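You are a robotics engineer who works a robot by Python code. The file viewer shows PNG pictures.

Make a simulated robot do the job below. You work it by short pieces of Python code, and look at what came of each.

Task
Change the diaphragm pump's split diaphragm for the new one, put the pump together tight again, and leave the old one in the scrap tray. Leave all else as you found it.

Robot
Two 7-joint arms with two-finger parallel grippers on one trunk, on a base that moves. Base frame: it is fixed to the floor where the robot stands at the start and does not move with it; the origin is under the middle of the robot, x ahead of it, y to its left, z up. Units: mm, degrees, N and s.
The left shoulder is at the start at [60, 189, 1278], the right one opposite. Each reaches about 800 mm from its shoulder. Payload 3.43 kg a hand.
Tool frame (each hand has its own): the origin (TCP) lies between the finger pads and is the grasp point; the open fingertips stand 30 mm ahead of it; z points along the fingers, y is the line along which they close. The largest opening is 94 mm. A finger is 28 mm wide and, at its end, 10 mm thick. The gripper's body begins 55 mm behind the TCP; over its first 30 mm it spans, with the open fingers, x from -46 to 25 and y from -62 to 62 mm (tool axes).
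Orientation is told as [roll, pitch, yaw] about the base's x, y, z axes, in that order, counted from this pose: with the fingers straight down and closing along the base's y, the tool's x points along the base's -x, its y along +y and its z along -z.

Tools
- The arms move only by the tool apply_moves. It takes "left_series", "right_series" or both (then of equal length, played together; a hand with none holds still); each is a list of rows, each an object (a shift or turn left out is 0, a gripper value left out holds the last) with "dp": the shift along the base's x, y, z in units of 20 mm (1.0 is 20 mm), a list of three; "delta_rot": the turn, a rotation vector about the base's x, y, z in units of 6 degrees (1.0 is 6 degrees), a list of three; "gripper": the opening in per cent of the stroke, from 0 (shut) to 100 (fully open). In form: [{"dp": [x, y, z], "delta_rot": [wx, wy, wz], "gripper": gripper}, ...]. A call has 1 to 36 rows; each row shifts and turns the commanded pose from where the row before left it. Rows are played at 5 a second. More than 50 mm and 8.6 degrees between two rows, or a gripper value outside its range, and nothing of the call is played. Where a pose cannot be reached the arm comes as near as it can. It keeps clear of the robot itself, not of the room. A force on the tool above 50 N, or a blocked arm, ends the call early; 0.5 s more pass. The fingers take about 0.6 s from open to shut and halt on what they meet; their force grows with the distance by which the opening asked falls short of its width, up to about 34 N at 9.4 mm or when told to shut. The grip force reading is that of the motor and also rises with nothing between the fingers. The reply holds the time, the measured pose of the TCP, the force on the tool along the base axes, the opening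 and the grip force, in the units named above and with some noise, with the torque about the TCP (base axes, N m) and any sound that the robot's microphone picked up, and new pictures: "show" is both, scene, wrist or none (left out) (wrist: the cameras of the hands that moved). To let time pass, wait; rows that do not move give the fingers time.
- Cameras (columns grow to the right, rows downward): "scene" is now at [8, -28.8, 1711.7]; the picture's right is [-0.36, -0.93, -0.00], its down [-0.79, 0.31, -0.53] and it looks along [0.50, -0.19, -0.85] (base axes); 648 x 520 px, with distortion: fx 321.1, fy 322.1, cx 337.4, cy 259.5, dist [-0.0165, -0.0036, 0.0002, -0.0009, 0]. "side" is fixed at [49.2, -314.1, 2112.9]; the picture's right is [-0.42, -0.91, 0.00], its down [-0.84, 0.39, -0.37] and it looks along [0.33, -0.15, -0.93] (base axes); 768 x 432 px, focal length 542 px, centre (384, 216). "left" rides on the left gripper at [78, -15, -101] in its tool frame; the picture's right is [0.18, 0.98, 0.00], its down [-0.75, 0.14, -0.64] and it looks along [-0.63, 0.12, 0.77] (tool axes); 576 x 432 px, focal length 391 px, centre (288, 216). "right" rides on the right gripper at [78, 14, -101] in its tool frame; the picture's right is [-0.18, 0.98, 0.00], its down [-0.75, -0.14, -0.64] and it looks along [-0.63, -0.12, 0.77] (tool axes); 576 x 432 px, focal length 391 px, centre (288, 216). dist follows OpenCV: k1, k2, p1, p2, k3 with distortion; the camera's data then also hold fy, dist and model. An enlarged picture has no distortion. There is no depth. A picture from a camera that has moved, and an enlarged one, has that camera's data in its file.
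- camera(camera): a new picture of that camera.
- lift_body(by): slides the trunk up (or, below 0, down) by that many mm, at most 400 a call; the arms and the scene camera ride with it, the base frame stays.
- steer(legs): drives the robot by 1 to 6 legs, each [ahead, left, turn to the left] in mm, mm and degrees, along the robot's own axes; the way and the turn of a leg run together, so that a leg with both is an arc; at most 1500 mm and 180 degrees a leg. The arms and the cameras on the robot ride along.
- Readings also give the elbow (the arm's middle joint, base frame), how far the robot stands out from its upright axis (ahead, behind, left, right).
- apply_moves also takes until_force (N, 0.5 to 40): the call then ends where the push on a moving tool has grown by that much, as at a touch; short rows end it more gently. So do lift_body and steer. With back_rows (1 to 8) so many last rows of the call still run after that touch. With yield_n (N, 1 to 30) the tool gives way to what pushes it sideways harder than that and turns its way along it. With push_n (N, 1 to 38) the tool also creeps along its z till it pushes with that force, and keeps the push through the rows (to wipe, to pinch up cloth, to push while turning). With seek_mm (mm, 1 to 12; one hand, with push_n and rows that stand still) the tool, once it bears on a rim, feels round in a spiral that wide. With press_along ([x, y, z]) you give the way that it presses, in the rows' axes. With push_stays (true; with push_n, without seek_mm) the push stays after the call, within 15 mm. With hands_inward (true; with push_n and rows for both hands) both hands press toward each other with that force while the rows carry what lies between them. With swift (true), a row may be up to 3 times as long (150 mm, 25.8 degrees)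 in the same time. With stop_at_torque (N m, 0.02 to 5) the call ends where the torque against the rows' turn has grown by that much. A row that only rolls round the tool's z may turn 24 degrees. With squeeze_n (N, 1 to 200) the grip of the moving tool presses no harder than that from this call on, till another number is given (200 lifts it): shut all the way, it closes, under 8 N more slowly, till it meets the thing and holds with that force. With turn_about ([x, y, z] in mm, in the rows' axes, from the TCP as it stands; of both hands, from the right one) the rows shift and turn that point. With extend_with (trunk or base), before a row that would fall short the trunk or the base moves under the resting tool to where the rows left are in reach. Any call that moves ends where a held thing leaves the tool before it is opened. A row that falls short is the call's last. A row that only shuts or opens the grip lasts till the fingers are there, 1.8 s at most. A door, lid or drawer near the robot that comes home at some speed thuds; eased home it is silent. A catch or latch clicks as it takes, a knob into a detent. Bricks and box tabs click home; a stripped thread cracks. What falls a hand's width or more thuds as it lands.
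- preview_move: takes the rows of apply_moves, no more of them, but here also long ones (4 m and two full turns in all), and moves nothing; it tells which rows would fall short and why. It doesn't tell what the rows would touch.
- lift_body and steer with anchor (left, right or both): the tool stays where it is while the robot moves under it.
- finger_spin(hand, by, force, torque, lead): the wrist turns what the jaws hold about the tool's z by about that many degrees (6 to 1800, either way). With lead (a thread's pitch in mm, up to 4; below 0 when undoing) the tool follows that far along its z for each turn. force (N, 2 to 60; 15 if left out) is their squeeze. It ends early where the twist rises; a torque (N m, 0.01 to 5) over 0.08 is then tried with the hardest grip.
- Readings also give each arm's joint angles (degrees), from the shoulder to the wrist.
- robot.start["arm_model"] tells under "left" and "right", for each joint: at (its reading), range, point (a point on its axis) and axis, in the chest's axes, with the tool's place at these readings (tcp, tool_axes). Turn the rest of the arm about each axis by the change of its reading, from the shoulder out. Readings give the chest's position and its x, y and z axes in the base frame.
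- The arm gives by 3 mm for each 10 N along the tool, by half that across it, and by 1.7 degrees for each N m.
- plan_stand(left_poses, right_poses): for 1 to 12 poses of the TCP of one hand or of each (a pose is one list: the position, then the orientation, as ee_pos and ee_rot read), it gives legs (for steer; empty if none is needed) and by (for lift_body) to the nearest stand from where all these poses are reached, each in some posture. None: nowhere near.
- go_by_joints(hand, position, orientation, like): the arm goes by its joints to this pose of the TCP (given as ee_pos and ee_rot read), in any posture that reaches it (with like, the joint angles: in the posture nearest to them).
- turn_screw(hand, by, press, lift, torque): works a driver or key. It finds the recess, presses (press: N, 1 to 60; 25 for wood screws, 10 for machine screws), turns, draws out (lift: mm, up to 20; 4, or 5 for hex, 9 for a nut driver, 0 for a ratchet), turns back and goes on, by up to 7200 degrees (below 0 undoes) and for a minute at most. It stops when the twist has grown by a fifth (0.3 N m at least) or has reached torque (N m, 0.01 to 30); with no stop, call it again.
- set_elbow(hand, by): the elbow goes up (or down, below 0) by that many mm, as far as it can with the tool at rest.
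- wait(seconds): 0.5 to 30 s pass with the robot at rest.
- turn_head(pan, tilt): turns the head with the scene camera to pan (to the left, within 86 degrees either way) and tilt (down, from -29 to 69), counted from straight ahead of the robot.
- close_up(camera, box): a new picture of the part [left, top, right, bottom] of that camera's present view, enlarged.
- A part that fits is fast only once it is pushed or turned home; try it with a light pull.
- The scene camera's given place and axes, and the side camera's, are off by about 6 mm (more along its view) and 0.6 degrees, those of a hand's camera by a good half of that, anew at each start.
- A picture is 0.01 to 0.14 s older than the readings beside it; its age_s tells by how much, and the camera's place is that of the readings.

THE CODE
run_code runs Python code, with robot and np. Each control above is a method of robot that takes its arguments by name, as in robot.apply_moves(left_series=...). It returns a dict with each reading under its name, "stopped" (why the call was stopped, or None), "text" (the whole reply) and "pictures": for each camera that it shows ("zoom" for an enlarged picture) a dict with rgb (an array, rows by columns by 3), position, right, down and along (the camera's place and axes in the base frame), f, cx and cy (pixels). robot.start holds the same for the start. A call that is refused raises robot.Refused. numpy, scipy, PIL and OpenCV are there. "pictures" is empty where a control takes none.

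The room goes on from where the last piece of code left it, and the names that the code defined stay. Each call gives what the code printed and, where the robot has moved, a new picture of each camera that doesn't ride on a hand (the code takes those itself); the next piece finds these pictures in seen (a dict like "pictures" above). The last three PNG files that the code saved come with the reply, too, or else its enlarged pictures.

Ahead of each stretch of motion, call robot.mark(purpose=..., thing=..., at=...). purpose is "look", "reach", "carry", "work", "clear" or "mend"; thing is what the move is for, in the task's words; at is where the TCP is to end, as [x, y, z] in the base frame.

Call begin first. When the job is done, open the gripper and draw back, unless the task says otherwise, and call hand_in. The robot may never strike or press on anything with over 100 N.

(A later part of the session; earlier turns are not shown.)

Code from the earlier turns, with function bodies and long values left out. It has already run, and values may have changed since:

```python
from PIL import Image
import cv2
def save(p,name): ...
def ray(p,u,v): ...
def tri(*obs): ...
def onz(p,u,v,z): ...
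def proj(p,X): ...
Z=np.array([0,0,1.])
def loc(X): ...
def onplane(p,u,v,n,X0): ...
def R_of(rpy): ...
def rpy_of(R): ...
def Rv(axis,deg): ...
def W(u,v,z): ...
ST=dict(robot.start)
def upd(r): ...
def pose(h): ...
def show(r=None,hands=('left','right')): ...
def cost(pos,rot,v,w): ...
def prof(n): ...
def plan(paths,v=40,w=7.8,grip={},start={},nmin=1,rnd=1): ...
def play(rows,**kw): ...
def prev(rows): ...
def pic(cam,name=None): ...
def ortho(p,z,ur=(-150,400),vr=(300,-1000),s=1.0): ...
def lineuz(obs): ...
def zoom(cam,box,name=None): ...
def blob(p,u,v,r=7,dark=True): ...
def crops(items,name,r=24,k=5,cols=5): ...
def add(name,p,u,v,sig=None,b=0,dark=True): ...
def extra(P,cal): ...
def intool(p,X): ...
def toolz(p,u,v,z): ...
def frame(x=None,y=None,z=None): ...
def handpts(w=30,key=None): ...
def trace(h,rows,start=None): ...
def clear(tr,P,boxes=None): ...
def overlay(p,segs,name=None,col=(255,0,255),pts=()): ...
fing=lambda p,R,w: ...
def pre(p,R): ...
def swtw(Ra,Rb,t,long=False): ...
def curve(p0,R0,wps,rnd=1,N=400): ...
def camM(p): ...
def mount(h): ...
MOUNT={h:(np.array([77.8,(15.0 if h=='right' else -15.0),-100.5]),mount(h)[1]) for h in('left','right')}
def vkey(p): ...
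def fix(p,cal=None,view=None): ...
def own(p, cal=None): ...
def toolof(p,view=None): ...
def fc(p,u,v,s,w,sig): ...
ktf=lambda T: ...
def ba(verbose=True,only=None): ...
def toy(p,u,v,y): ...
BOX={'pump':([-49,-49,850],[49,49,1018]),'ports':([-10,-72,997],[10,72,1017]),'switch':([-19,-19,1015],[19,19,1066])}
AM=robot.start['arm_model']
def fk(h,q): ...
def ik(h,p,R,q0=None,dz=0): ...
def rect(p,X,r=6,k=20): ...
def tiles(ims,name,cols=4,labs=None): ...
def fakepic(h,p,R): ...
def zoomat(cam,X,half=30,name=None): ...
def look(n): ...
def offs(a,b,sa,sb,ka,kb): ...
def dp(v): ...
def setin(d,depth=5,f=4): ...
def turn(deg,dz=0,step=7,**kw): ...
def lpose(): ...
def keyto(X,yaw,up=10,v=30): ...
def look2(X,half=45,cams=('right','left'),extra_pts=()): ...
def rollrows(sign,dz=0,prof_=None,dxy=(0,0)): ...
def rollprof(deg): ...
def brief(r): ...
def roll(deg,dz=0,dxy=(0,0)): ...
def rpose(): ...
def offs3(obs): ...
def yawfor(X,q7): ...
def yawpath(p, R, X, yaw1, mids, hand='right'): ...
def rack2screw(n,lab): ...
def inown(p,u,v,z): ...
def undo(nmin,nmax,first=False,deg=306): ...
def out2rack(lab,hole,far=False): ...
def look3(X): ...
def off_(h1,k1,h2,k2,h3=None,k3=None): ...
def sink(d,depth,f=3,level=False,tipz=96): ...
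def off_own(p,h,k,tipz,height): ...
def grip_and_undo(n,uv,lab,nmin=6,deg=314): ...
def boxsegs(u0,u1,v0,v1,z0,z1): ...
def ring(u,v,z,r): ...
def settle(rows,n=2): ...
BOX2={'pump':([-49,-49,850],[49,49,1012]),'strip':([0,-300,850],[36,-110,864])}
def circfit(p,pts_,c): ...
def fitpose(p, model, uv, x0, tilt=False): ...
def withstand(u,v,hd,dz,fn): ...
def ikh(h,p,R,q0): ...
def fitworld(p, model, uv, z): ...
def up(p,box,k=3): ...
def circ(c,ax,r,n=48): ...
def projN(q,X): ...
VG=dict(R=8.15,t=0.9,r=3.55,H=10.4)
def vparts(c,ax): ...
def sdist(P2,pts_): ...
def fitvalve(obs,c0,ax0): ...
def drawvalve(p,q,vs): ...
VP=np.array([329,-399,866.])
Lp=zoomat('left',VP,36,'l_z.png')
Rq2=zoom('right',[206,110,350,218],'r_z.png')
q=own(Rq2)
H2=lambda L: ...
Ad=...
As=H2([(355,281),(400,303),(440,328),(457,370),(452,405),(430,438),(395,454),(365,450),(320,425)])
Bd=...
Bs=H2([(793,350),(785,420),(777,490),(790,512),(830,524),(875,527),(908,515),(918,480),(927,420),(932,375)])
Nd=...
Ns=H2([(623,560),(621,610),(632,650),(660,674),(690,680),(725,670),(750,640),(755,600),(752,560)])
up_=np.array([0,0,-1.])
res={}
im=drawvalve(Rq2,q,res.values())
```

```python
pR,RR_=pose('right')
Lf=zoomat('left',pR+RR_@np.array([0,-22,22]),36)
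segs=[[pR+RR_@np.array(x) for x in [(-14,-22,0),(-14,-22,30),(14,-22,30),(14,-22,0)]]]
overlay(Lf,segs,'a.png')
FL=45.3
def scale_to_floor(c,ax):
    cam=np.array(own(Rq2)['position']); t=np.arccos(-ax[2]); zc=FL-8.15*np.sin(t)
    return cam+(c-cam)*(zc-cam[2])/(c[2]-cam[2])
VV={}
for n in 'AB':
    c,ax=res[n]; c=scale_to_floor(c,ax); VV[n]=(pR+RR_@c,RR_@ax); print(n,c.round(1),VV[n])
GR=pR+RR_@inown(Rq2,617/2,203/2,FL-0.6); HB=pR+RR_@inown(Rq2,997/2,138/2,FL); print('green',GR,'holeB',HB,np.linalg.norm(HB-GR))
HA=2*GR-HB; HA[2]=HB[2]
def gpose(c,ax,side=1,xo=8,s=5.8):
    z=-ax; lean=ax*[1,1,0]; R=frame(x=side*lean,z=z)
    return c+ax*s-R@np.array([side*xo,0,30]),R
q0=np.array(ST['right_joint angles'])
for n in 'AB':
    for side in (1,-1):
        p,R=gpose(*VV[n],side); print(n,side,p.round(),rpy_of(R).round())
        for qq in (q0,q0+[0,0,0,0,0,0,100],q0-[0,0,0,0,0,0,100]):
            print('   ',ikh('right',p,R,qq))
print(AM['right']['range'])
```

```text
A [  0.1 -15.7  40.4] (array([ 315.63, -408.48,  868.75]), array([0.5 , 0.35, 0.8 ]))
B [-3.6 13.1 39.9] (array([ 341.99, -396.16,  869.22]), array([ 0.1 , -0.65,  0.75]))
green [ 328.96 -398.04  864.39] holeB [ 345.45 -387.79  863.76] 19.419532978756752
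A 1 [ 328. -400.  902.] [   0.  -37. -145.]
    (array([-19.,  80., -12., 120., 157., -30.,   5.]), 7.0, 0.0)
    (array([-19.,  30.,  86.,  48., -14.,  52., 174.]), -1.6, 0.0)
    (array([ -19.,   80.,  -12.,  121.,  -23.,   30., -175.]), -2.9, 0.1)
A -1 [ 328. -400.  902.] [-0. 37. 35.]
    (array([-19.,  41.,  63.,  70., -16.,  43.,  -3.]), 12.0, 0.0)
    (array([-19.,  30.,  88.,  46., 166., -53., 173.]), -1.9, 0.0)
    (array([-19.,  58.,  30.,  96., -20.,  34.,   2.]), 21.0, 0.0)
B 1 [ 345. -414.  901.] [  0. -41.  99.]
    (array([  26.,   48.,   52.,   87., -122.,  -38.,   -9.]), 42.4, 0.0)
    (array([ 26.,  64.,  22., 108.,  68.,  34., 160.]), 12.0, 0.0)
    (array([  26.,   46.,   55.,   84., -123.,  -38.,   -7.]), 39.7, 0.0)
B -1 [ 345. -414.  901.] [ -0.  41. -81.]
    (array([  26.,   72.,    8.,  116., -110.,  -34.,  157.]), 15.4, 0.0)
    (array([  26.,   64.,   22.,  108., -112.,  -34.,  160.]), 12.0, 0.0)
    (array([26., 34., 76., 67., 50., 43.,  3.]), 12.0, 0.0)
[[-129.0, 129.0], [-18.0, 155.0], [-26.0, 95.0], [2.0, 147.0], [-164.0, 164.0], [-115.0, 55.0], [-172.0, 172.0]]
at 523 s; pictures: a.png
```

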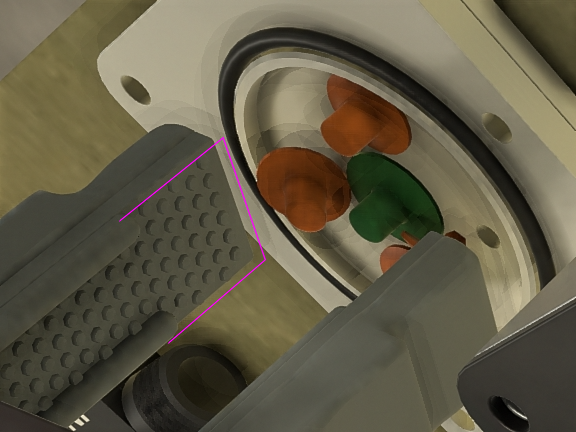

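```python
ZF=863.8
GR0=np.r_[GR[:2],ZF]; e1=(HB-GR)*[1,1,0]; e1/=np.linalg.norm(e1); e2=np.cross(Z,e1)
HBw=GR0+19.6*e1; HAw=GR0-19.6*e1; VF=GR0+19.6*e2; VN=GR0-19.6*e2
print('N by fit',pR+RR_@res['N'][0],VN,VF)
def cylpts(c,ax,r,h0,h1,n=24):
    return np.vstack([circ(c+ax*h,ax,r,n) for h in np.linspace(h0,h1,max(2,int((h1-h0)/1)+1))]+[circ(c+ax*h1,ax,r/2,12)])
def valvepts(c,ax,R=8.15): return np.vstack([cylpts(c,ax,3.55,1,10.4),circ(c+ax*1.2,ax,R,48),circ(c+ax*1.6,ax,5.5,24)])
def envpts(skip='',loose='AB',G=None):
    E={'green':valvepts(GR0,Z,10),'F':valvepts(VF,Z),'N':valvepts(VN,Z),'rim':np.vstack([circ(GR0+Z*4,Z,r,200) for r in(28.7,30,31.7,33,35)]),
       'floor':np.array([GR0+[x,y,0] for x in range(-48,49,2) for y in range(-48,49,2)])}
    for n,h in(('A',HAw),('B',HBw)): E[n]=valvepts(*VV[n]) if n in loose else valvepts(h,Z)
    return {k:v for k,v in E.items() if k!=skip}
def fclear(p,R,w,E):
    out={}
    for k,P in E.items():
        T=(P-p)@R; T[:,1]=np.abs(T[:,1]); d=1e9
        for lo,hi in(([-14,w/2,15],[14,w/2+10,30]),([-14,w/2,-40],[14,w/2+14,15])):
            a=np.maximum(np.array(lo)-T,T-np.array(hi)); dd=np.where((a<0).all(1),a.max(1),np.linalg.norm(np.maximum(a,0),axis=1)); d=min(d,dd.min())
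        out[k]=round(d,1)
    return out
def gpose(c,ax,rl=0,xo=8,s=5.8):
    R=frame(x=ax*[1,1,0],z=-ax)@Rv(Z,rl); return c+ax*s-R@np.array([xo,0,30]),R
for n,lo in(('A','AB'),('B','B')):
  E=envpts(n,lo)
  for rl in(-30,-20,-10,0,10,20,30):
    for xo,s in((8,5.8),(9.5,5.5)):
        p,R=gpose(*VV[n],rl,xo,s); print(n,rl,xo,rpy_of(R).round(),fclear(p,R,13,E),ikh('right',p,R,[-19,58,30,96,-20,34,160] if n=='A' else [26,48,52,87,-122,-38,-9]))
```

```text
N by fit [ 339.77 -414.87  863.82] [ 339.32 -414.68  863.8 ] [ 318.61 -381.4   863.8 ]
A -30 8 [ -21.  -32. -109.] {'green': np.float64(0.7), 'F': np.float64(10.7), 'N': np.float64(0.6), 'rim': np.float64(7.2), 'floor': np.float64(1.7), 'B': np.float64(0.2)} (array([-18.,  66.,  14., 105., -22.,  32., 153.]), 18.5, 0.0)
A -30 9.5 [ -21.  -32. -109.] {'green': np.float64(2.0), 'F': np.float64(12.2), 'N': np.float64(0.9), 'rim': np.float64(6.9), 'floor': np.float64(2.2), 'B': np.float64(1.7)} (array([-18.,  66.,  15., 105., -23.,  32., 154.]), 18.4, 0.0)
A -20 8 [ -15.  -35. -121.] {'green': np.float64(2.1), 'F': np.float64(8.4), 'N': np.float64(0.7), 'rim': np.float64(8.0), 'floor': np.float64(2.8), 'B': np.float64(2.8)} (array([-18.,  51.,  42.,  87., -19.,  37., 160.]), 12.0, 0.0)
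A -20 9.5 [ -15.  -35. -121.] {'green': np.float64(3.4), 'F': np.float64(9.9), 'N': np.float64(0.7), 'rim': np.float64(7.7), 'floor': np.float64(3.4), 'B': np.float64(4.3)} (array([-18.,  51.,  43.,  86., -19.,  37., 160.]), 12.0, 0.0)
A -10 8 [  -8.  -37. -133.] {'green': np.float64(3.7), 'F': np.float64(5.6), 'N': np.float64(0.1), 'rim': np.float64(8.5), 'floor': np.float64(4.4), 'B': np.float64(5.1)} (array([-18.,  36.,  73.,  61., -16.,  47., 165.]), 6.6, 0.0)
A -10 9.5 [  -8.  -37. -133.] {'green': np.float64(4.7), 'F': np.float64(7.1), 'N': np.float64(0.5), 'rim': np.float64(8.3), 'floor': np.float64(5.0), 'B': np.float64(6.6)} (array([-18.,  35.,  74.,  61., -16.,  47., 165.]), 6.6, 0.0)
A 0 8 [   0.  -37. -145.] {'green': np.float64(3.7), 'F': np.float64(3.3), 'N': np.float64(1.1), 'rim': np.float64(8.7), 'floor': np.float64(5.9), 'B': np.float64(6.9)} (array([-19.,  30.,  86.,  48., -14.,  52., 174.]), -1.6, 0.0)
A 0 9.5 [   0.  -37. -145.] {'green': np.float64(4.8), 'F': np.float64(4.6), 'N': np.float64(2.4), 'rim': np.float64(8.5), 'floor': np.float64(6.6), 'B': np.float64(8.4)} (array([-19.,  30.,  86.,  48., -14.,  52., 174.]), -1.6, 0.0)
A 10 8 [   8.  -37. -158.] {'green': np.float64(2.1), 'F': np.float64(2.3), 'N': np.float64(3.6), 'rim': np.float64(8.3), 'floor': np.float64(4.3), 'B': np.float64(8.2)} (array([-19.,  28.,  92.,  41., -13.,  55., 183.]), -10.8, 0.2)
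A 10 9.5 [   8.  -37. -158.] {'green': np.float64(3.4), 'F': np.float64(3.0), 'N': np.float64(5.1), 'rim': np.float64(8.2), 'floor': np.float64(5.0), 'B': np.float64(9.7)} (array([-19.,  28.,  93.,  41., -14.,  55., 183.]), -10.8, 0.2)
A 20 8 [  15.  -35. -170.] {'green': np.float64(0.6), 'F': np.float64(1.7), 'N': np.float64(6.3), 'rim': np.float64(8.1), 'floor': np.float64(2.9), 'B': np.float64(9.1)} (array([-19.,  27.,  97.,  35., -13.,  57., 192.]), -20.1, 0.6)
A 20 9.5 [  15.  -35. -170.] {'green': np.float64(2.1), 'F': np.float64(2.5), 'N': np.float64(7.8), 'rim': np.float64(8.2), 'floor': np.float64(3.4), 'B': np.float64(10.6)} (array([-19.,  26.,  98.,  35., -13.,  57., 192.]), -20.1, 0.6)
A 30 8 [ 21. -32. 179.] {'green': np.float64(-0.6), 'F': np.float64(1.8), 'N': np.float64(8.4), 'rim': np.float64(8.0), 'floor': np.float64(1.6), 'B': np.float64(7.8)} (array([-19.,  26., 102.,  29., -12.,  60., 201.]), -29.3, 1.2)
A 30 9.5 [ 21. -32. 179.] {'green': np.float64(0.8), 'F': np.float64(1.9), 'N': np.float64(9.9), 'rim': np.float64(7.8), 'floor': np.float64(2.2), 'B': np.float64(9.3)} (array([-19.,  25., 102.,  29., -12.,  60., 201.]), -29.4, 1.2)
B -30 8 [-24. -35. 137.] {'green': np.float64(-0.1), 'F': np.float64(11.8), 'N': np.float64(-2.9), 'rim': np.float64(6.6), 'floor': np.float64(0.9), 'A': np.float64(8.3)} (array([  27.,   45.,   56.,   84., -123.,  -38.,  -37.]), 38.9, 0.0)
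B -30 9.5 [-24. -35. 137.] {'green': np.float64(-0.4), 'F': np.float64(11.5), 'N': np.float64(-1.4), 'rim': np.float64(7.5), 'floor': np.float64(1.8), 'A': np.float64(8.3)} (array([  27.,   45.,   56.,   84., -123.,  -38.,  -38.]), 38.6, 0.0)
B -20 8 [-17. -38. 125.] {'green': np.float64(-0.1), 'F': np.float64(11.8), 'N': np.float64(-1.2), 'rim': np.float64(5.0), 'floor': np.float64(2.4), 'A': np.float64(9.0)} (array([  27.,   46.,   55.,   85., -123.,  -38.,  -28.]), 39.8, 0.0)
B -20 9.5 [-17. -38. 125.] {'green': np.float64(-0.4), 'F': np.float64(11.5), 'N': np.float64(0.3), 'rim': np.float64(5.9), 'floor': np.float64(3.3), 'A': np.float64(8.9)} (array([  27.,   46.,   55.,   85., -122.,  -38.,  -28.]), 39.6, 0.0)
B -10 8 [ -9. -41. 112.] {'green': np.float64(-0.1), 'F': np.float64(11.9), 'N': np.float64(0.3), 'rim': np.float64(3.5), 'floor': np.float64(4.1), 'A': np.float64(8.6)} (array([  27.,   47.,   54.,   86., -122.,  -38.,  -18.]), 41.0, 0.0)
B -10 9.5 [ -9. -41. 112.] {'green': np.float64(-0.4), 'F': np.float64(11.6), 'N': np.float64(1.8), 'rim': np.float64(4.3), 'floor': np.float64(4.8), 'A': np.float64(8.5)} (array([  26.,   46.,   54.,   86., -122.,  -38.,  -18.]), 40.8, 0.0)
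B 0 8 [  0. -41.  99.] {'green': np.float64(-0.1), 'F': np.float64(12.3), 'N': np.float64(1.6), 'rim': np.float64(1.8), 'floor': np.float64(5.8), 'A': np.float64(8.1)} (array([  26.,   48.,   52.,   87., -122.,  -38.,   -9.]), 42.4, 0.0)
B 0 9.5 [  0. -41.  99.] {'green': np.float64(-0.4), 'F': np.float64(12.0), 'N': np.float64(3.0), 'rim': np.float64(2.6), 'floor': np.float64(6.6), 'A': np.float64(8.5)} (array([  26.,   47.,   52.,   87., -121.,  -38.,   -9.]), 42.7, 0.0)
B 10 8 [  9. -41.  86.] {'green': np.float64(-0.1), 'F': np.float64(13.0), 'N': np.float64(2.9), 'rim': np.float64(0.1), 'floor': np.float64(4.0), 'A': np.float64(8.8)} (array([  26.,   49.,   50.,   88., -121.,  -38.,    1.]), 43.0, 0.0)
B 10 9.5 [  9. -41.  86.] {'green': np.float64(-0.4), 'F': np.float64(12.8), 'N': np.float64(4.3), 'rim': np.float64(0.8), 'floor': np.float64(4.8), 'A': np.float64(9.6)} (array([  26.,   49.,   50.,   89., -121.,  -38.,    1.]), 43.4, 0.0)
B 20 8 [ 17. -38.  73.] {'green': np.float64(-0.1), 'F': np.float64(13.7), 'N': np.float64(4.4), 'rim': np.float64(-0.8), 'floor': np.float64(2.3), 'A': np.float64(10.3)} (array([  26.,   55.,   39.,   96., -118.,  -36.,    7.]), 46.5, 0.0)
B 20 9.5 [ 17. -38.  73.] {'green': np.float64(-0.4), 'F': np.float64(13.4), 'N': np.float64(5.7), 'rim': np.float64(-0.4), 'floor': np.float64(3.2), 'A': np.float64(11.2)} (array([  26.,   61.,   28.,  103., -114.,  -35.,    3.]), 43.7, 0.0)
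B 30 8 [ 24. -35.  61.] {'green': np.float64(-0.1), 'F': np.float64(14.1), 'N': np.float64(4.3), 'rim': np.float64(-0.7), 'floor': np.float64(1.0), 'A': np.float64(11.5)} (array([  26.,   52.,   44.,   92., -119.,  -37.,   19.]), 44.7, 0.0)
B 30 9.5 [ 24. -35.  61.] {'green': np.float64(-0.0), 'F': np.float64(13.9), 'N': np.float64(5.8), 'rim': np.float64(-0.6), 'floor': np.float64(1.9), 'A': np.float64(12.7)} (array([  26.,   52.,   44.,   92., -119.,  -37.,   19.]), 45.0, 0.0)
at 523 s; pictures: none, as the robot has not moved
```

```python
pA,RA=gpose(*VV['A'],-15,9.5,5.3)
print(pA,rpy_of(RA),fclear(pA,RA,12,envpts('A')))
p0,R0=pose('right')
pre=pA-RA[:,2]*18
rows=plan({'right':[(p0+[2,1,12],swtw(R0,RA,0.08)),(pre+[0,0,5],swtw(R0,RA,0.8)),(pre,RA)]},grip={'right':(12,0.3)})
print(len(rows['right_series'])); r=prev(rows)
tr=trace('right',rows['right_series']); print(clear(tr,handpts(30),BOX2))
E=envpts('')
for i,(p,R) in enumerate(tr): print(i,min(fclear(p,R,44 if i<5 else 20,E).values()),end='; ')
```

```text
[ 328.58 -402.48  902.4 ] [ -11.13  -35.77 -126.61] {'green': np.float64(3.8), 'F': np.float64(8.5), 'N': np.float64(0.9), 'rim': np.float64(8.1), 'floor': np.float64(4.2), 'B': np.float64(5.5)}
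13
every row is in reach
(np.float64(0.0), 9, 'pump', array([ 103.,  -32., -125.]))
0 4.5; 1 10.3; 2 14.0; 3 12.7; 4 11.6; 5 9.8; 6 9.2; 7 8.4; 8 7.5; 9 6.4; 10 6.4; 11 6.3; 12 6.0; 13 6.0;
at 523 s; pictures: scene, side
```

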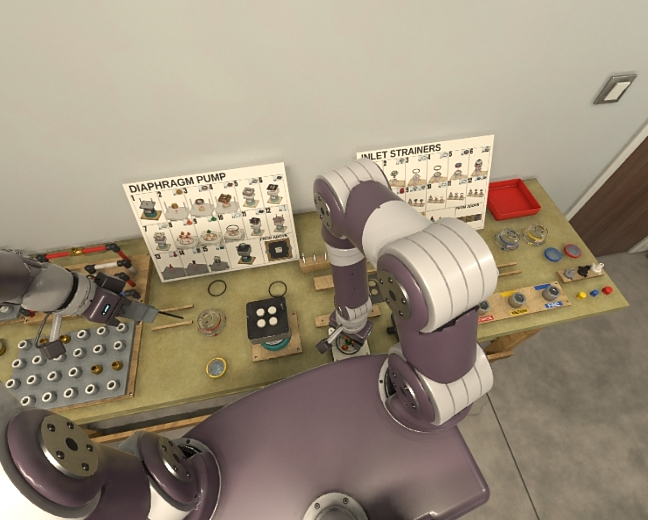

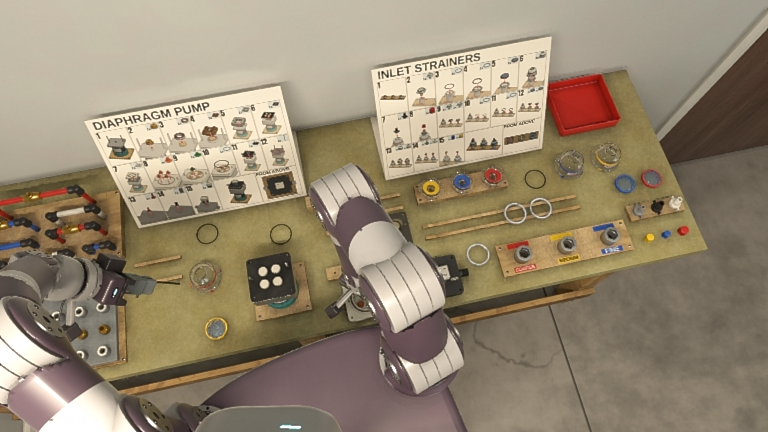

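```python
Sc=zoom('scene',[305,318,375,374],'s_z.png')
t_,M_=MOUNT['right']; 
def campts(h='right',a=19,d0=-36,d1=3):
    t_,M_=MOUNT[h]; return np.array([t_+M_@np.array([x,y,z]) for x in(-a,0,a) for y in(-a,0,a) for z in(d0,(d0+d1)/2,d1)])
def bodypts(): return np.array([[x,y,z] for x in(-46,25) for y in(-62,0,62) for z in(-55,-85)],float)
CP=campts(); 
p0,R0=pose('right')
overlay(Sc,[],'a.png',pts=[p0+R0@x for x in CP])
for rl in(-15,-10,-5,0):
    pA,RA=gpose(*VV['A'],rl,9.5,5.3); pre=pA-RA[:,2]*18
    rows=plan({'right':[(p0+[2,1,12],swtw(R0,RA,0.08)),(pre+[0,0,5],swtw(R0,RA,0.8)),(pre,RA),(pA,RA)]},grip={'right':(12,0.3)})
    tr=trace('right',rows['right_series']); print(rl,clear(tr,CP,BOX2),clear(tr[-1:],CP,BOX2),clear(tr,bodypts(),BOX2))
    print([ (loc(p+R@np.array([87.5,15.8,-112.5]))).round() for p,R in tr[::3]])
```

```text
-15 (np.float64(0.0), 6, 'pump', array([ 114.85,   21.87, -115.9 ])) (np.float64(9.6), 0, 'pump', array([ 118.31,    3.19, -115.9 ])) (np.float64(55.3), 12, 'pump', array([ 25., -62., -85.]))
[array([-110., -120., 1021.]), array([ -79.,  -98., 1028.]), array([ -32.,  -77., 1009.]), array([  9., -73., 982.]), array([ 35., -83., 949.])]
-10 (np.float64(0.0), 7, 'pump', array([ 118.31,    3.19, -115.9 ])) (np.float64(14.8), 0, 'pump', array([ 118.31,    3.19, -115.9 ])) (np.float64(51.7), 13, 'pump', array([ 25., -62., -85.]))
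[array([-110., -120., 1021.]), array([ -80.,  -99., 1028.]), array([ -36.,  -79., 1012.]), array([  5., -74., 987.]), array([ 37., -83., 959.])]
-5 (np.float64(0.0), 7, 'pump', array([ 118.31,    3.19, -115.9 ])) (np.float64(20.7), 0, 'pump', array([ 118.31,    3.19, -115.9 ])) (np.float64(48.6), 14, 'pump', array([ 25., -62., -85.]))
[array([-110., -120., 1021.]), array([ -81., -100., 1029.]), array([ -39.,  -80., 1014.]), array([  1., -75., 992.]), array([ 34., -83., 968.]), array([ 40., -99., 939.])]
0 (np.float64(0.0), 7, 'pump', array([ 118.31,    3.19, -115.9 ])) (np.float64(27.4), 0, 'pump', array([ 118.31,    3.19, -115.9 ])) (np.float64(45.4), 14, 'pump', array([ 25., -62., -85.]))
[array([-110., -120., 1021.]), array([ -80.,  -99., 1029.]), array([ -36.,  -80., 1013.]), array([  5., -76., 991.]), array([ 38., -86., 968.]), array([  44., -104.,  939.])]
at 523 s; pictures: s_z.png, a.png
```

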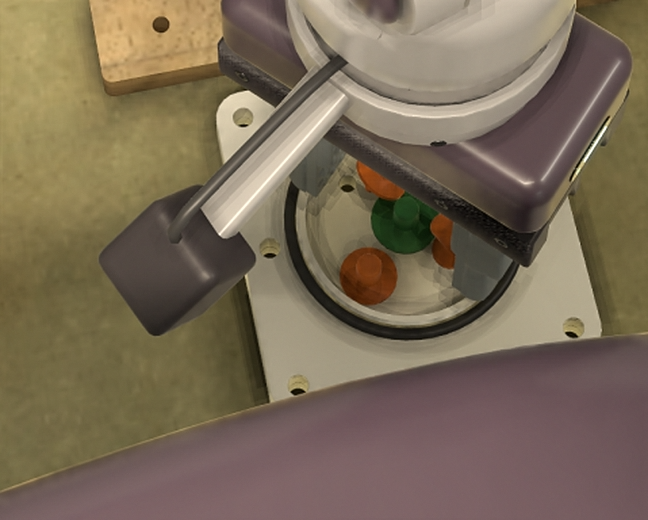

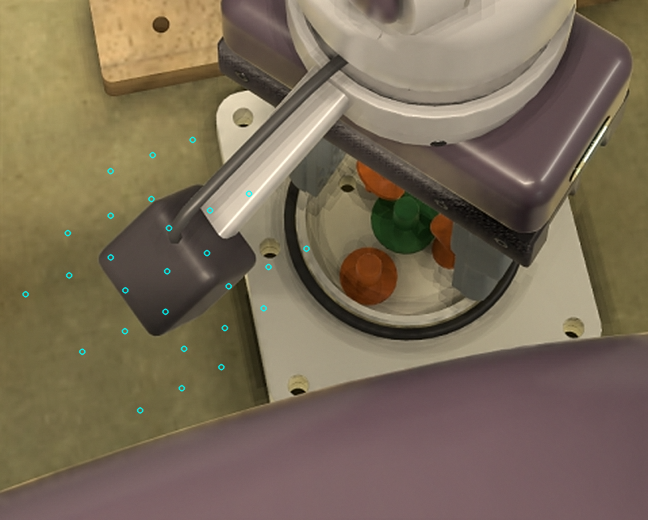

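```python
CP=campts(a=14,d0=-28,d1=3)
BOX3={'pump':([-49,-49,850],[49,49,992]),'pin':([10,-44,980],[18,-36,1011]),'pin2':([-4,36,980],[4,44,1011]),'strip':BOX2['strip'],'rack':BOX2['rack'],'block':BOX2['block'],'cover':([-101,-445,850],[-3,-295,920])}
for rl in(-15,-10,-7):
    pA,RA=gpose(*VV['A'],rl,9.5,5.3); pre=pA-RA[:,2]*18
    yaw=rpy_of(RA)[2]
    Rm=swtw(R_of([0,0,-130]),RA,0.25)
    rows=plan({'right':[(p0+[1,-3,12],R_of([0,0,-65])),(np.array([328,-410,925]),Rm),(pre,RA),(pA,RA)]},grip={'right':(12,0.3)})
    tr=trace('right',rows['right_series']); print(rl,len(tr),clear(tr,CP,BOX3),clear(tr[-1:],CP,BOX3),clear(tr,bodypts(),BOX3),fclear(pA,RA,12,envpts('A')))
    r=robot.preview_move(**rows); print(r['text'])
```

```text
-15 17 (np.float64(13.9), 15, 'pump', array([ 108.58,    6.47, -112.98])) (np.float64(19.7), 0, 'pump', array([ 108.58,    6.47, -112.98])) (np.float64(51.2), 0, 'cover', array([-46., -62., -55.])) {'green': np.float64(3.8), 'F': np.float64(8.5), 'N': np.float64(0.9), 'rim': np.float64(8.1), 'floor': np.float64(4.2), 'B': np.float64(5.5)}
every row is in reach
-10 17 (np.float64(18.6), 14, 'pump', array([ 108.58,    6.47, -112.98])) (np.float64(24.8), 0, 'pump', array([ 108.58,    6.47, -112.98])) (np.float64(51.2), 0, 'cover', array([-46., -62., -55.])) {'green': np.float64(4.4), 'F': np.float64(7.2), 'N': np.float64(1.0), 'rim': np.float64(8.4), 'floor': np.float64(4.8), 'B': np.float64(6.6)}
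every row is in reach
-7 17 (np.float64(21.4), 14, 'pump', array([ 108.58,    6.47, -112.98])) (np.float64(28.0), 0, 'pump', array([ 108.58,    6.47, -112.98])) (np.float64(49.5), 15, 'pump', array([ 25., -62., -85.])) {'green': np.float64(4.8), 'F': np.float64(6.4), 'N': np.float64(1.3), 'rim': np.float64(8.5), 'floor': np.float64(5.3), 'B': np.float64(7.1)}
every row is in reach
at 523 s; pictures: scene, side
```

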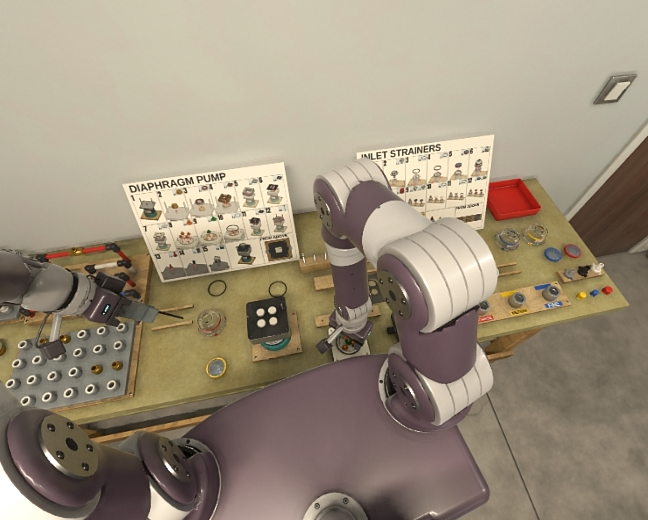

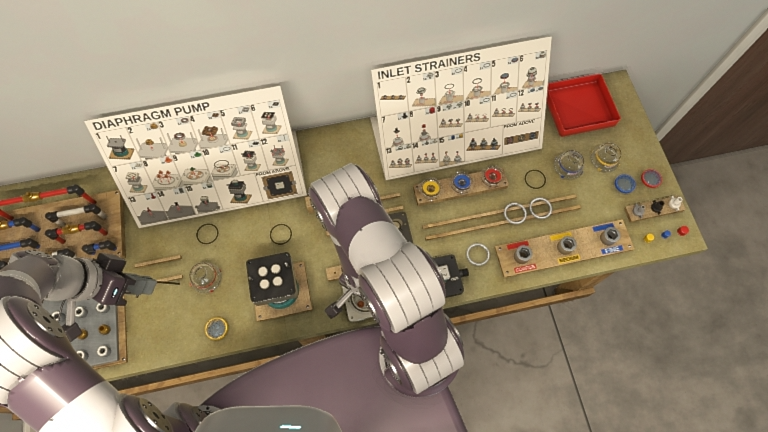

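```python
pA,RA=gpose(*VV['A'],-10,9.5,5.3); pre=pA-RA[:,2]*13
Rm=swtw(R_of([0,0,-130]),RA,0.25)
rows=plan({'right':[(p0+[1,-3,12],R_of([0,0,-65])),(np.array([328,-410,925]),Rm),(pre,RA)]},grip={'right':(12,0.3)},w=7)
tr=trace('right',rows['right_series']); print(clear(tr,CP,BOX3),[min(fclear(p,R,44 if i<5 else 14,envpts('')).values()) for i,(p,R) in enumerate(tr)])
robot.mark(purpose='mend',thing='loose orange valve of the valve plate',at=pA.tolist())
r=play(settle(rows,3)); show(r,['right']); print(pre,rpy_of(RA))
Rq=zoomat('right',VV['A'][0]+[0,0,3],45,'r_z.png'); Lp=zoomat('left',VV['A'][0],36,'l_z.png')
```

```text
(np.float64(19.0), 17, 'pump', array([ 108.58,    6.47, -112.98])) [np.float64(4.5), np.float64(9.1), np.float64(14.2), np.float64(14.2), np.float64(14.2), np.float64(13.3), np.float64(13.5), np.float64(13.5), np.float64(13.5), np.float64(13.8), np.float64(14.3), np.float64(14.9), np.float64(15.4), np.float64(14.5), np.float64(12.1), np.float64(8.3), np.float64(5.8), np.float64(4.7)]
t 528.0 stopped: None
  right pos [335.2, -394.9, 914.8] rot [-7.8, -36.7, -132.8] F [0.5, -0.2, -0.7] T [-0.04, -0.01, 0.02] w 12.0 gf 0.1 q [-19.2, 75.7, -9.0, 119.0, 159.3, -31.8, -6.9]
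[ 334.46 -397.41  912.86] [  -7.52  -36.58 -132.73]
at 528 s; pictures: scene, side, r_z.png, l_z.png
```

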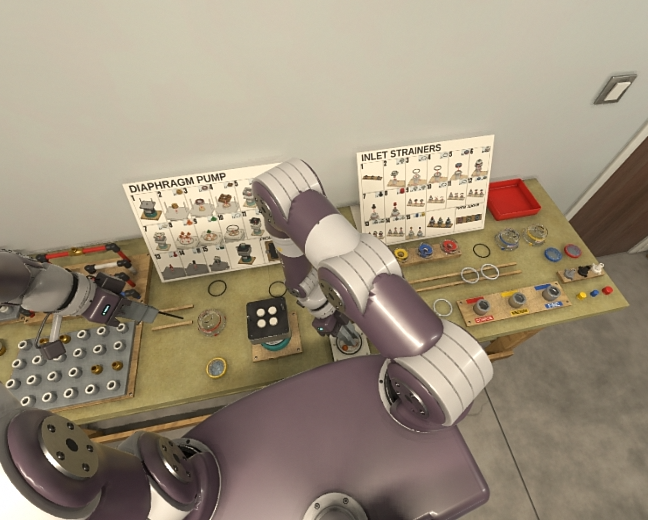

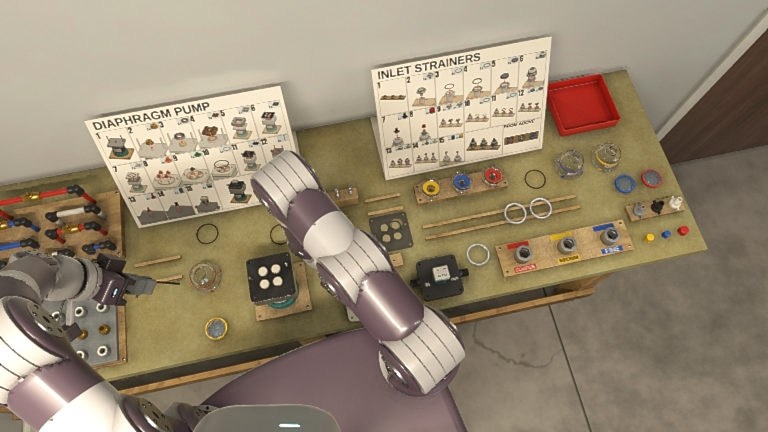

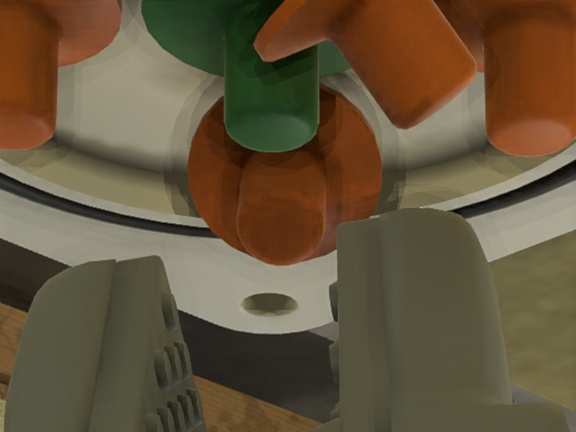

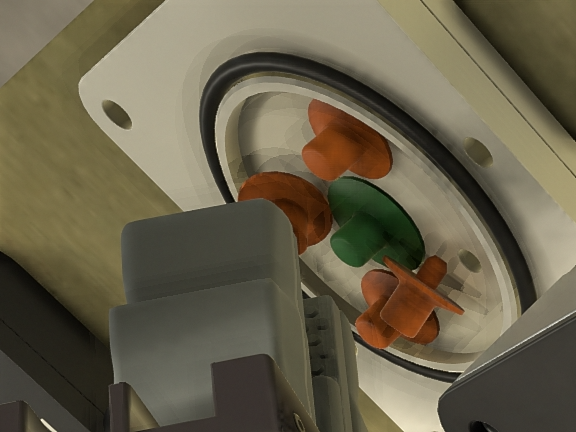

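```python
p1,R1_=pose('right'); q=own(Rq)
T_=lambda X:R1_.T@(X-p1)
vs=[(T_(VV['A'][0]),R1_.T@VV['A'][1]),(T_(GR0),R1_.T@Z),(T_(VF),R1_.T@Z),(T_(VN),R1_.T@Z),(T_(VV['B'][0]),R1_.T@VV['B'][1])]
im=drawvalve(Rq,q,vs)
for X in [(14,-6,30),(14,-16,30),(14,6,30),(14,16,30)]:
    cv2.circle(im,tuple(np.round(proj(q,X)).astype(int)),3,(255,0,255),1)
Image.fromarray(cv2.resize(im,None,fx=2,fy=2,interpolation=cv2.INTER_CUBIC)).save('a.png')
Image.fromarray(up(Rq,(0,0,576,432),2)).save('b.png')
print(vs[0])
```

```text
(array([ 8.87,  1.82, 51.05]), array([-0.  , -0.01, -1.  ]))
at 528 s; pictures: a.png, b.png
```

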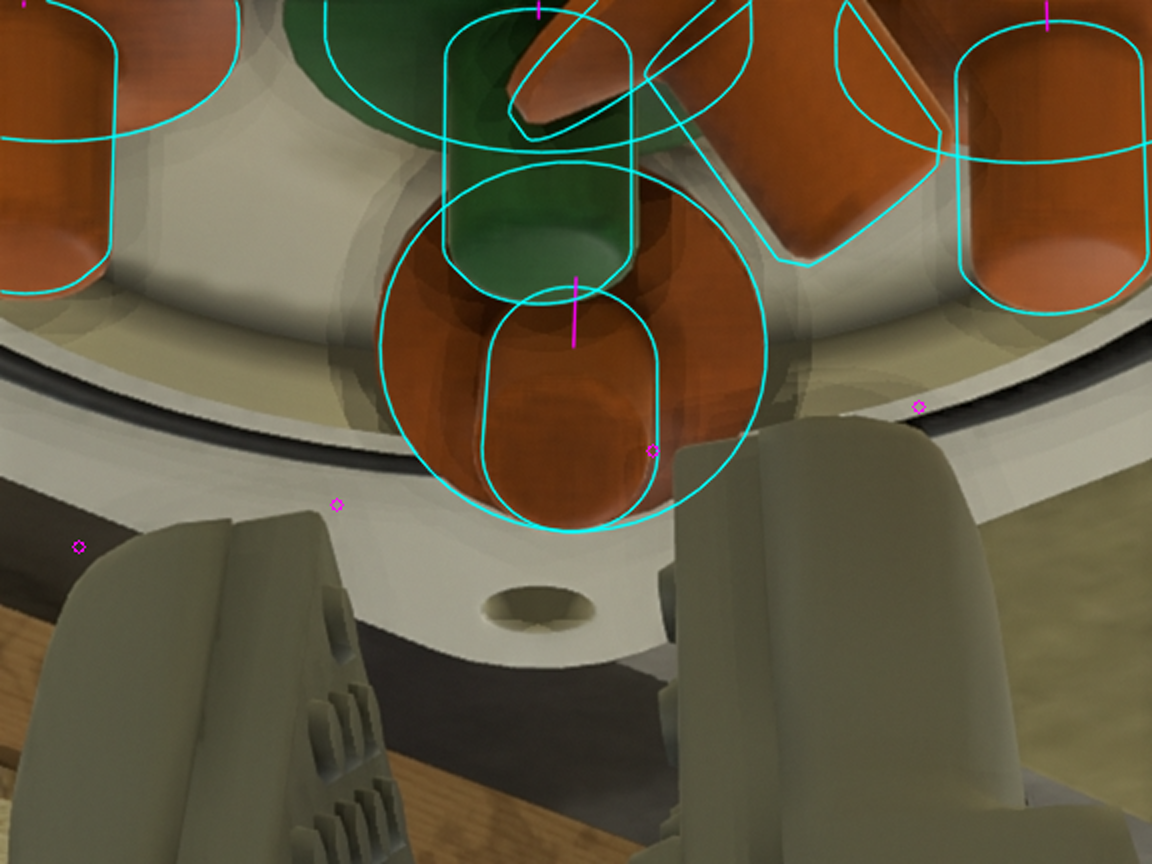

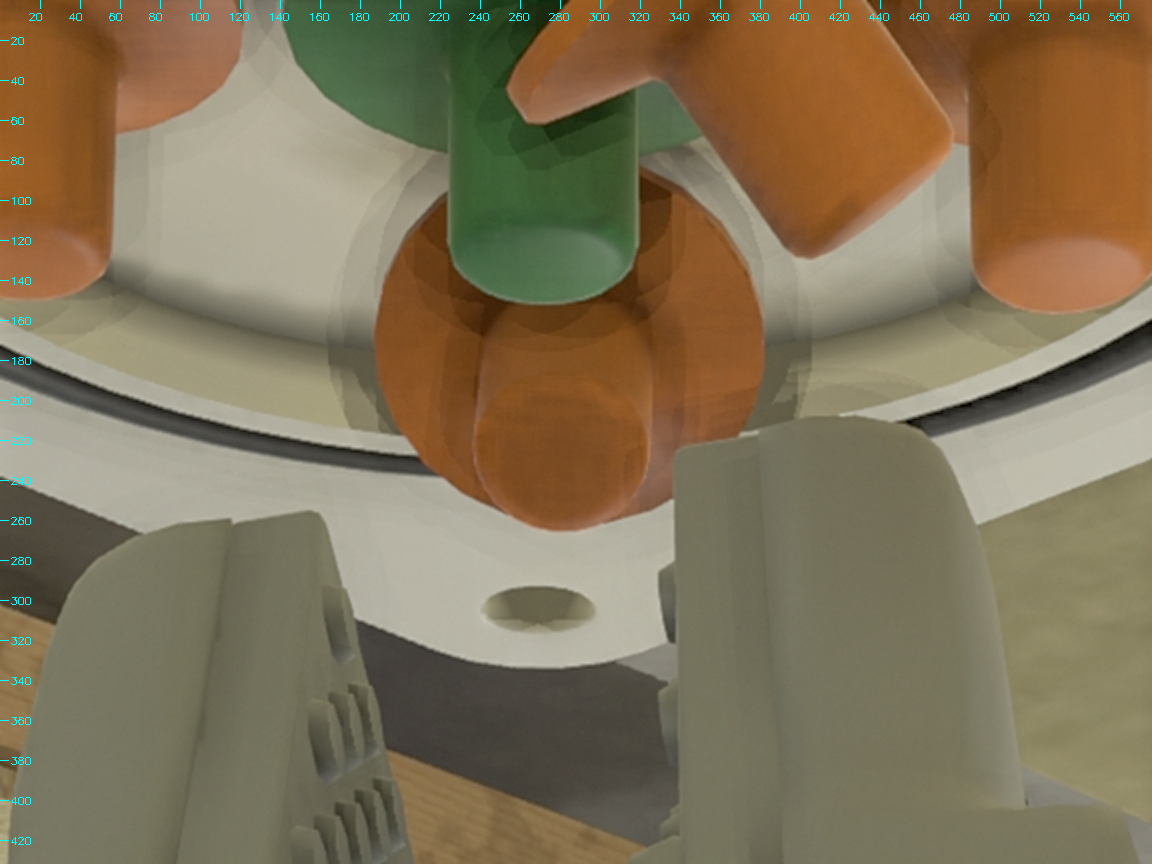

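```python
d=R1_@np.array([8.87-9.5,1.6,51.05-35.3]); lat=R1_@np.array([-0.6,1.6,0]); ax=R1_[:,2]
rows=[dp(lat*0.7+ax*2),dp(lat*0.3+ax*3),dp(ax*3.5),dp(ax*3.5),dp(ax*2.25),dp(ax*1.5),{},{}]
r=upd(robot.apply_moves(right_series=rows,until_force=3)); brief(r)
def vlook(names='A',half=45,k=1):
    p1,R1_=pose('right'); T_=lambda X:R1_.T@(X-p1)
    Rq=zoomat('right',p1+R1_@np.array([9.5,0,35]),half); q=own(Rq)
    vs=[(T_(VV[n][0]),R1_.T@VV[n][1]) for n in names]+[(T_(X),R1_.T@Z) for X in(GR0,VF,VN)]
    im=drawvalve(Rq,q,vs); Image.fromarray(cv2.resize(im,None,fx=2,fy=2,interpolation=cv2.INTER_CUBIC)).save('a.png'); print(vs[0])
    return Rq
Rq=vlook('AB'); Lp=zoomat('left',VV['A'][0],36,'l_z.png')
```

```text
t 529.7 pos [326.3, -403.2, 901.9] rot [-7.8, -36.7, -132.8] F [0.06, -0.23, 0.39] T [-0.02, -0.01, 0.01] w 12.0 gf 0.0 q7 -4.8 None
(array([10.89,  0.31, 33.5 ]), array([-0.  , -0.01, -1.  ]))
at 530 s; pictures: scene, side, a.png, l_z.png
```

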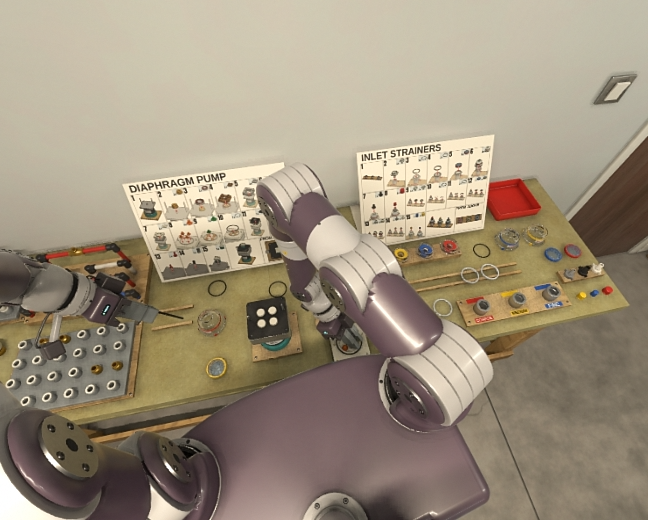

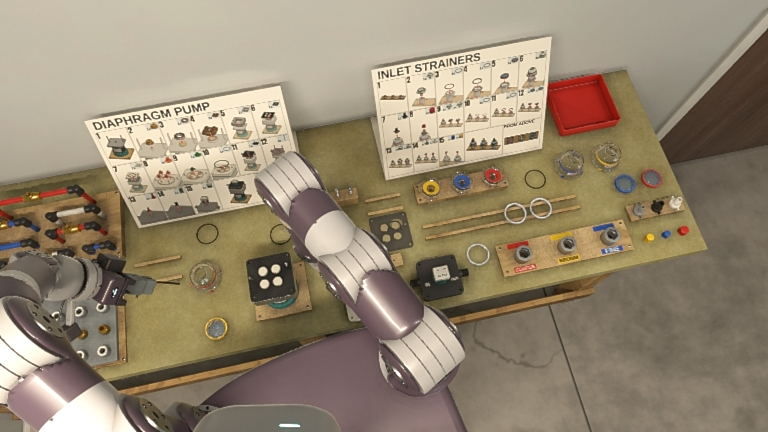

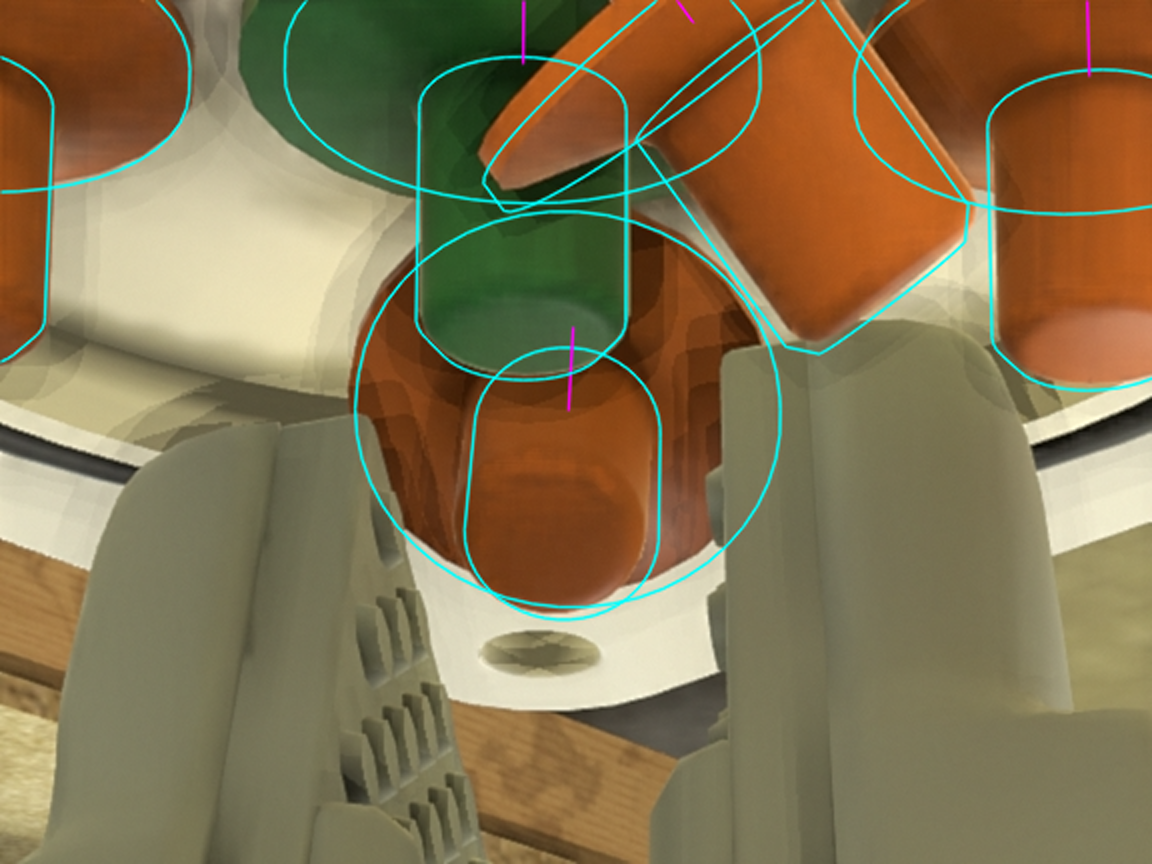

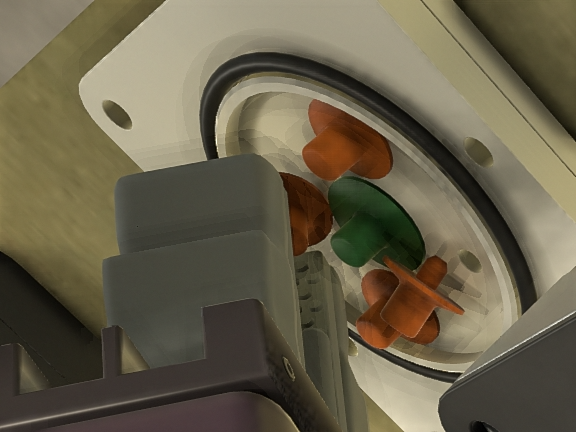

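```python
p1,R1_=pose('right'); d=R1_@np.array([1.7,0,-2.0]); print(d)
rows=[dp(d),{},{'gripper':0},{},{}]
r=upd(robot.apply_moves(right_series=rows,squeeze_n=12)); brief(r)
Rq=vlook('AB')
```

```text
[1.93 1.68 0.57]
t 531.4 pos [329.2, -402.4, 903.4] rot [-7.3, -36.6, -133.1] F [0.01, 0.12, 1.09] T [0.01, 0.03, -0.02] w 6.0 gf 14.1 q7 -4.4 None
(array([ 9.65, -1.13, 36.43]), array([ 0., -0., -1.]))
at 531 s; pictures: scene, side, a.png
```

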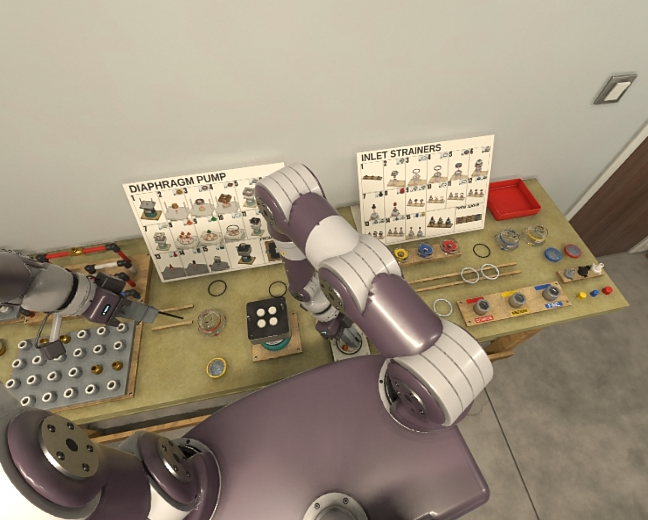

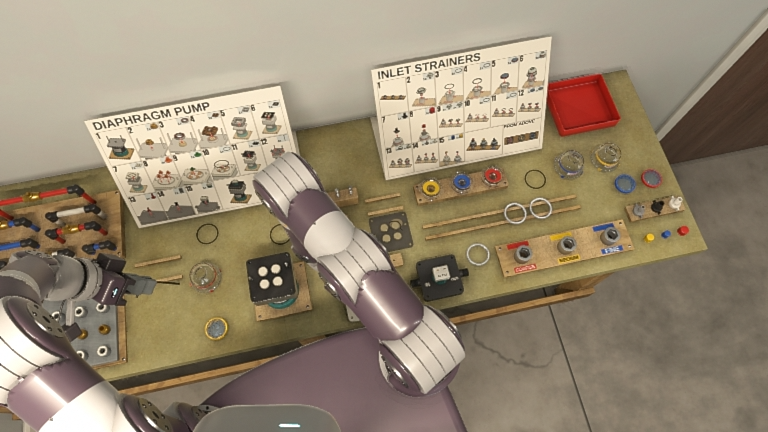

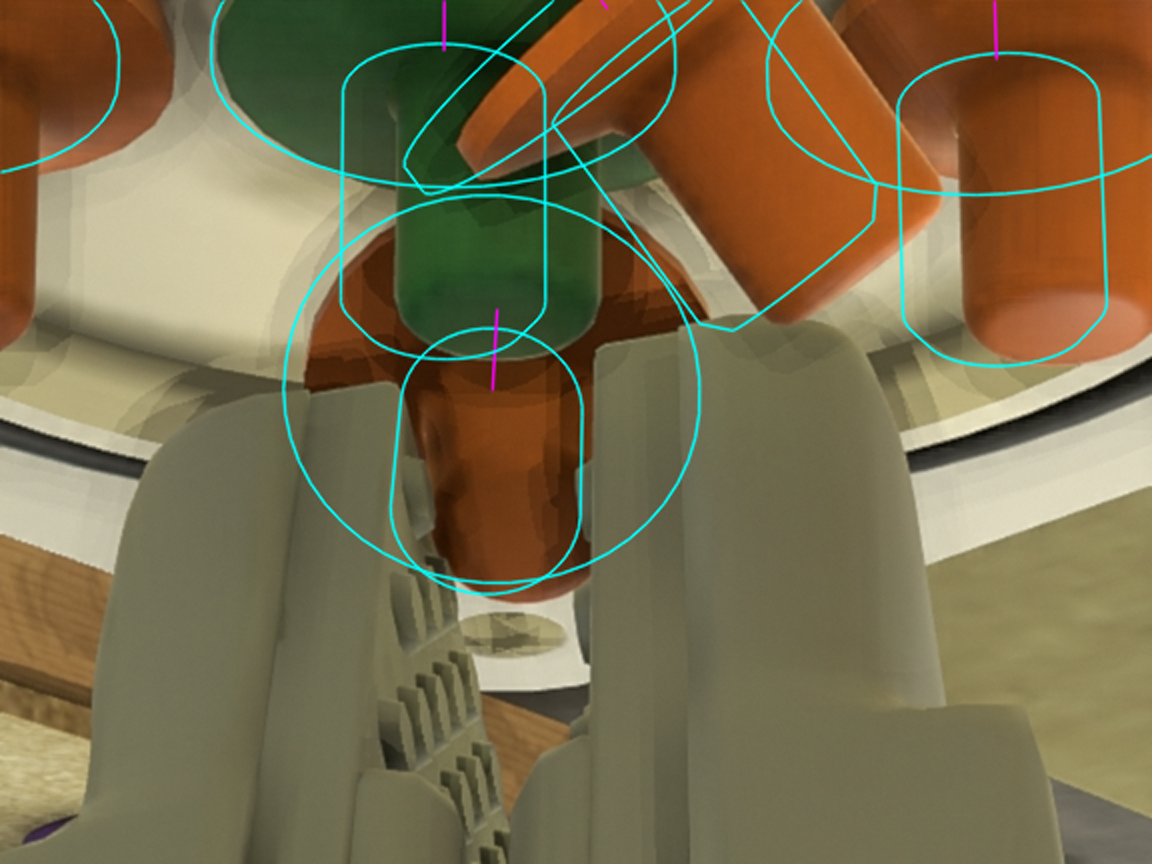

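```python
p1,R1_=pose('right'); VT=np.array([9.65,0,36.4])
Rup=frame(x=R1_[:,0]*[1,1,0],z=-Z); print(rpy_of(Rup))
c1=p1+R1_@VT; c2=HAw+[0,0,21]
wps=[]
for f,dz in((0,5),(0.12,11),(0.5,15),(1,16)):
    R=swtw(R1_,Rup,f); c=c1+(c2-c1)*[f,f,0]+[0,0,dz]; wps.append((c-R@VT,R))
rows=plan({'right':wps},v=14,w=5.5)
tr=trace('right',rows['right_series']); print(len(tr),clear(tr,CP,BOX3)); prev(rows)
robot.mark(purpose='mend',thing='loose orange valve, into its hole',at=(HAw-Rup@VT).tolist())
r=play(settle(rows,4)); show(r,['right'])
p1,R1_=pose('right'); print(p1+R1_@VT-HAw)
Rq=zoomat('right',p1+R1_@np.array([12,0,45]),60,'r_z.png'); Lp=zoomat('left',HAw+[0,0,10],36,'l_z.png')
```

```text
[   0.     0.  -133.1]
11 (np.float64(25.3), 0, 'pump', array([ 108.58,    6.47, -112.98]))
every row is in reach
t 534.8 stopped: None
  right pos [304.6, -414.4, 920.9] rot [0.0, 0.0, -133.0] F [0.0, -0.3, 0.0] T [-0.02, -0.02, 0.01] w 6.1 gf 13.6 q [-3.2, 14.8, 74.5, 103.0, -0.6, -12.5, 134.1]
[-1.14  1.05 20.7 ]
at 535 s; pictures: scene, side, r_z.png, l_z.png
```

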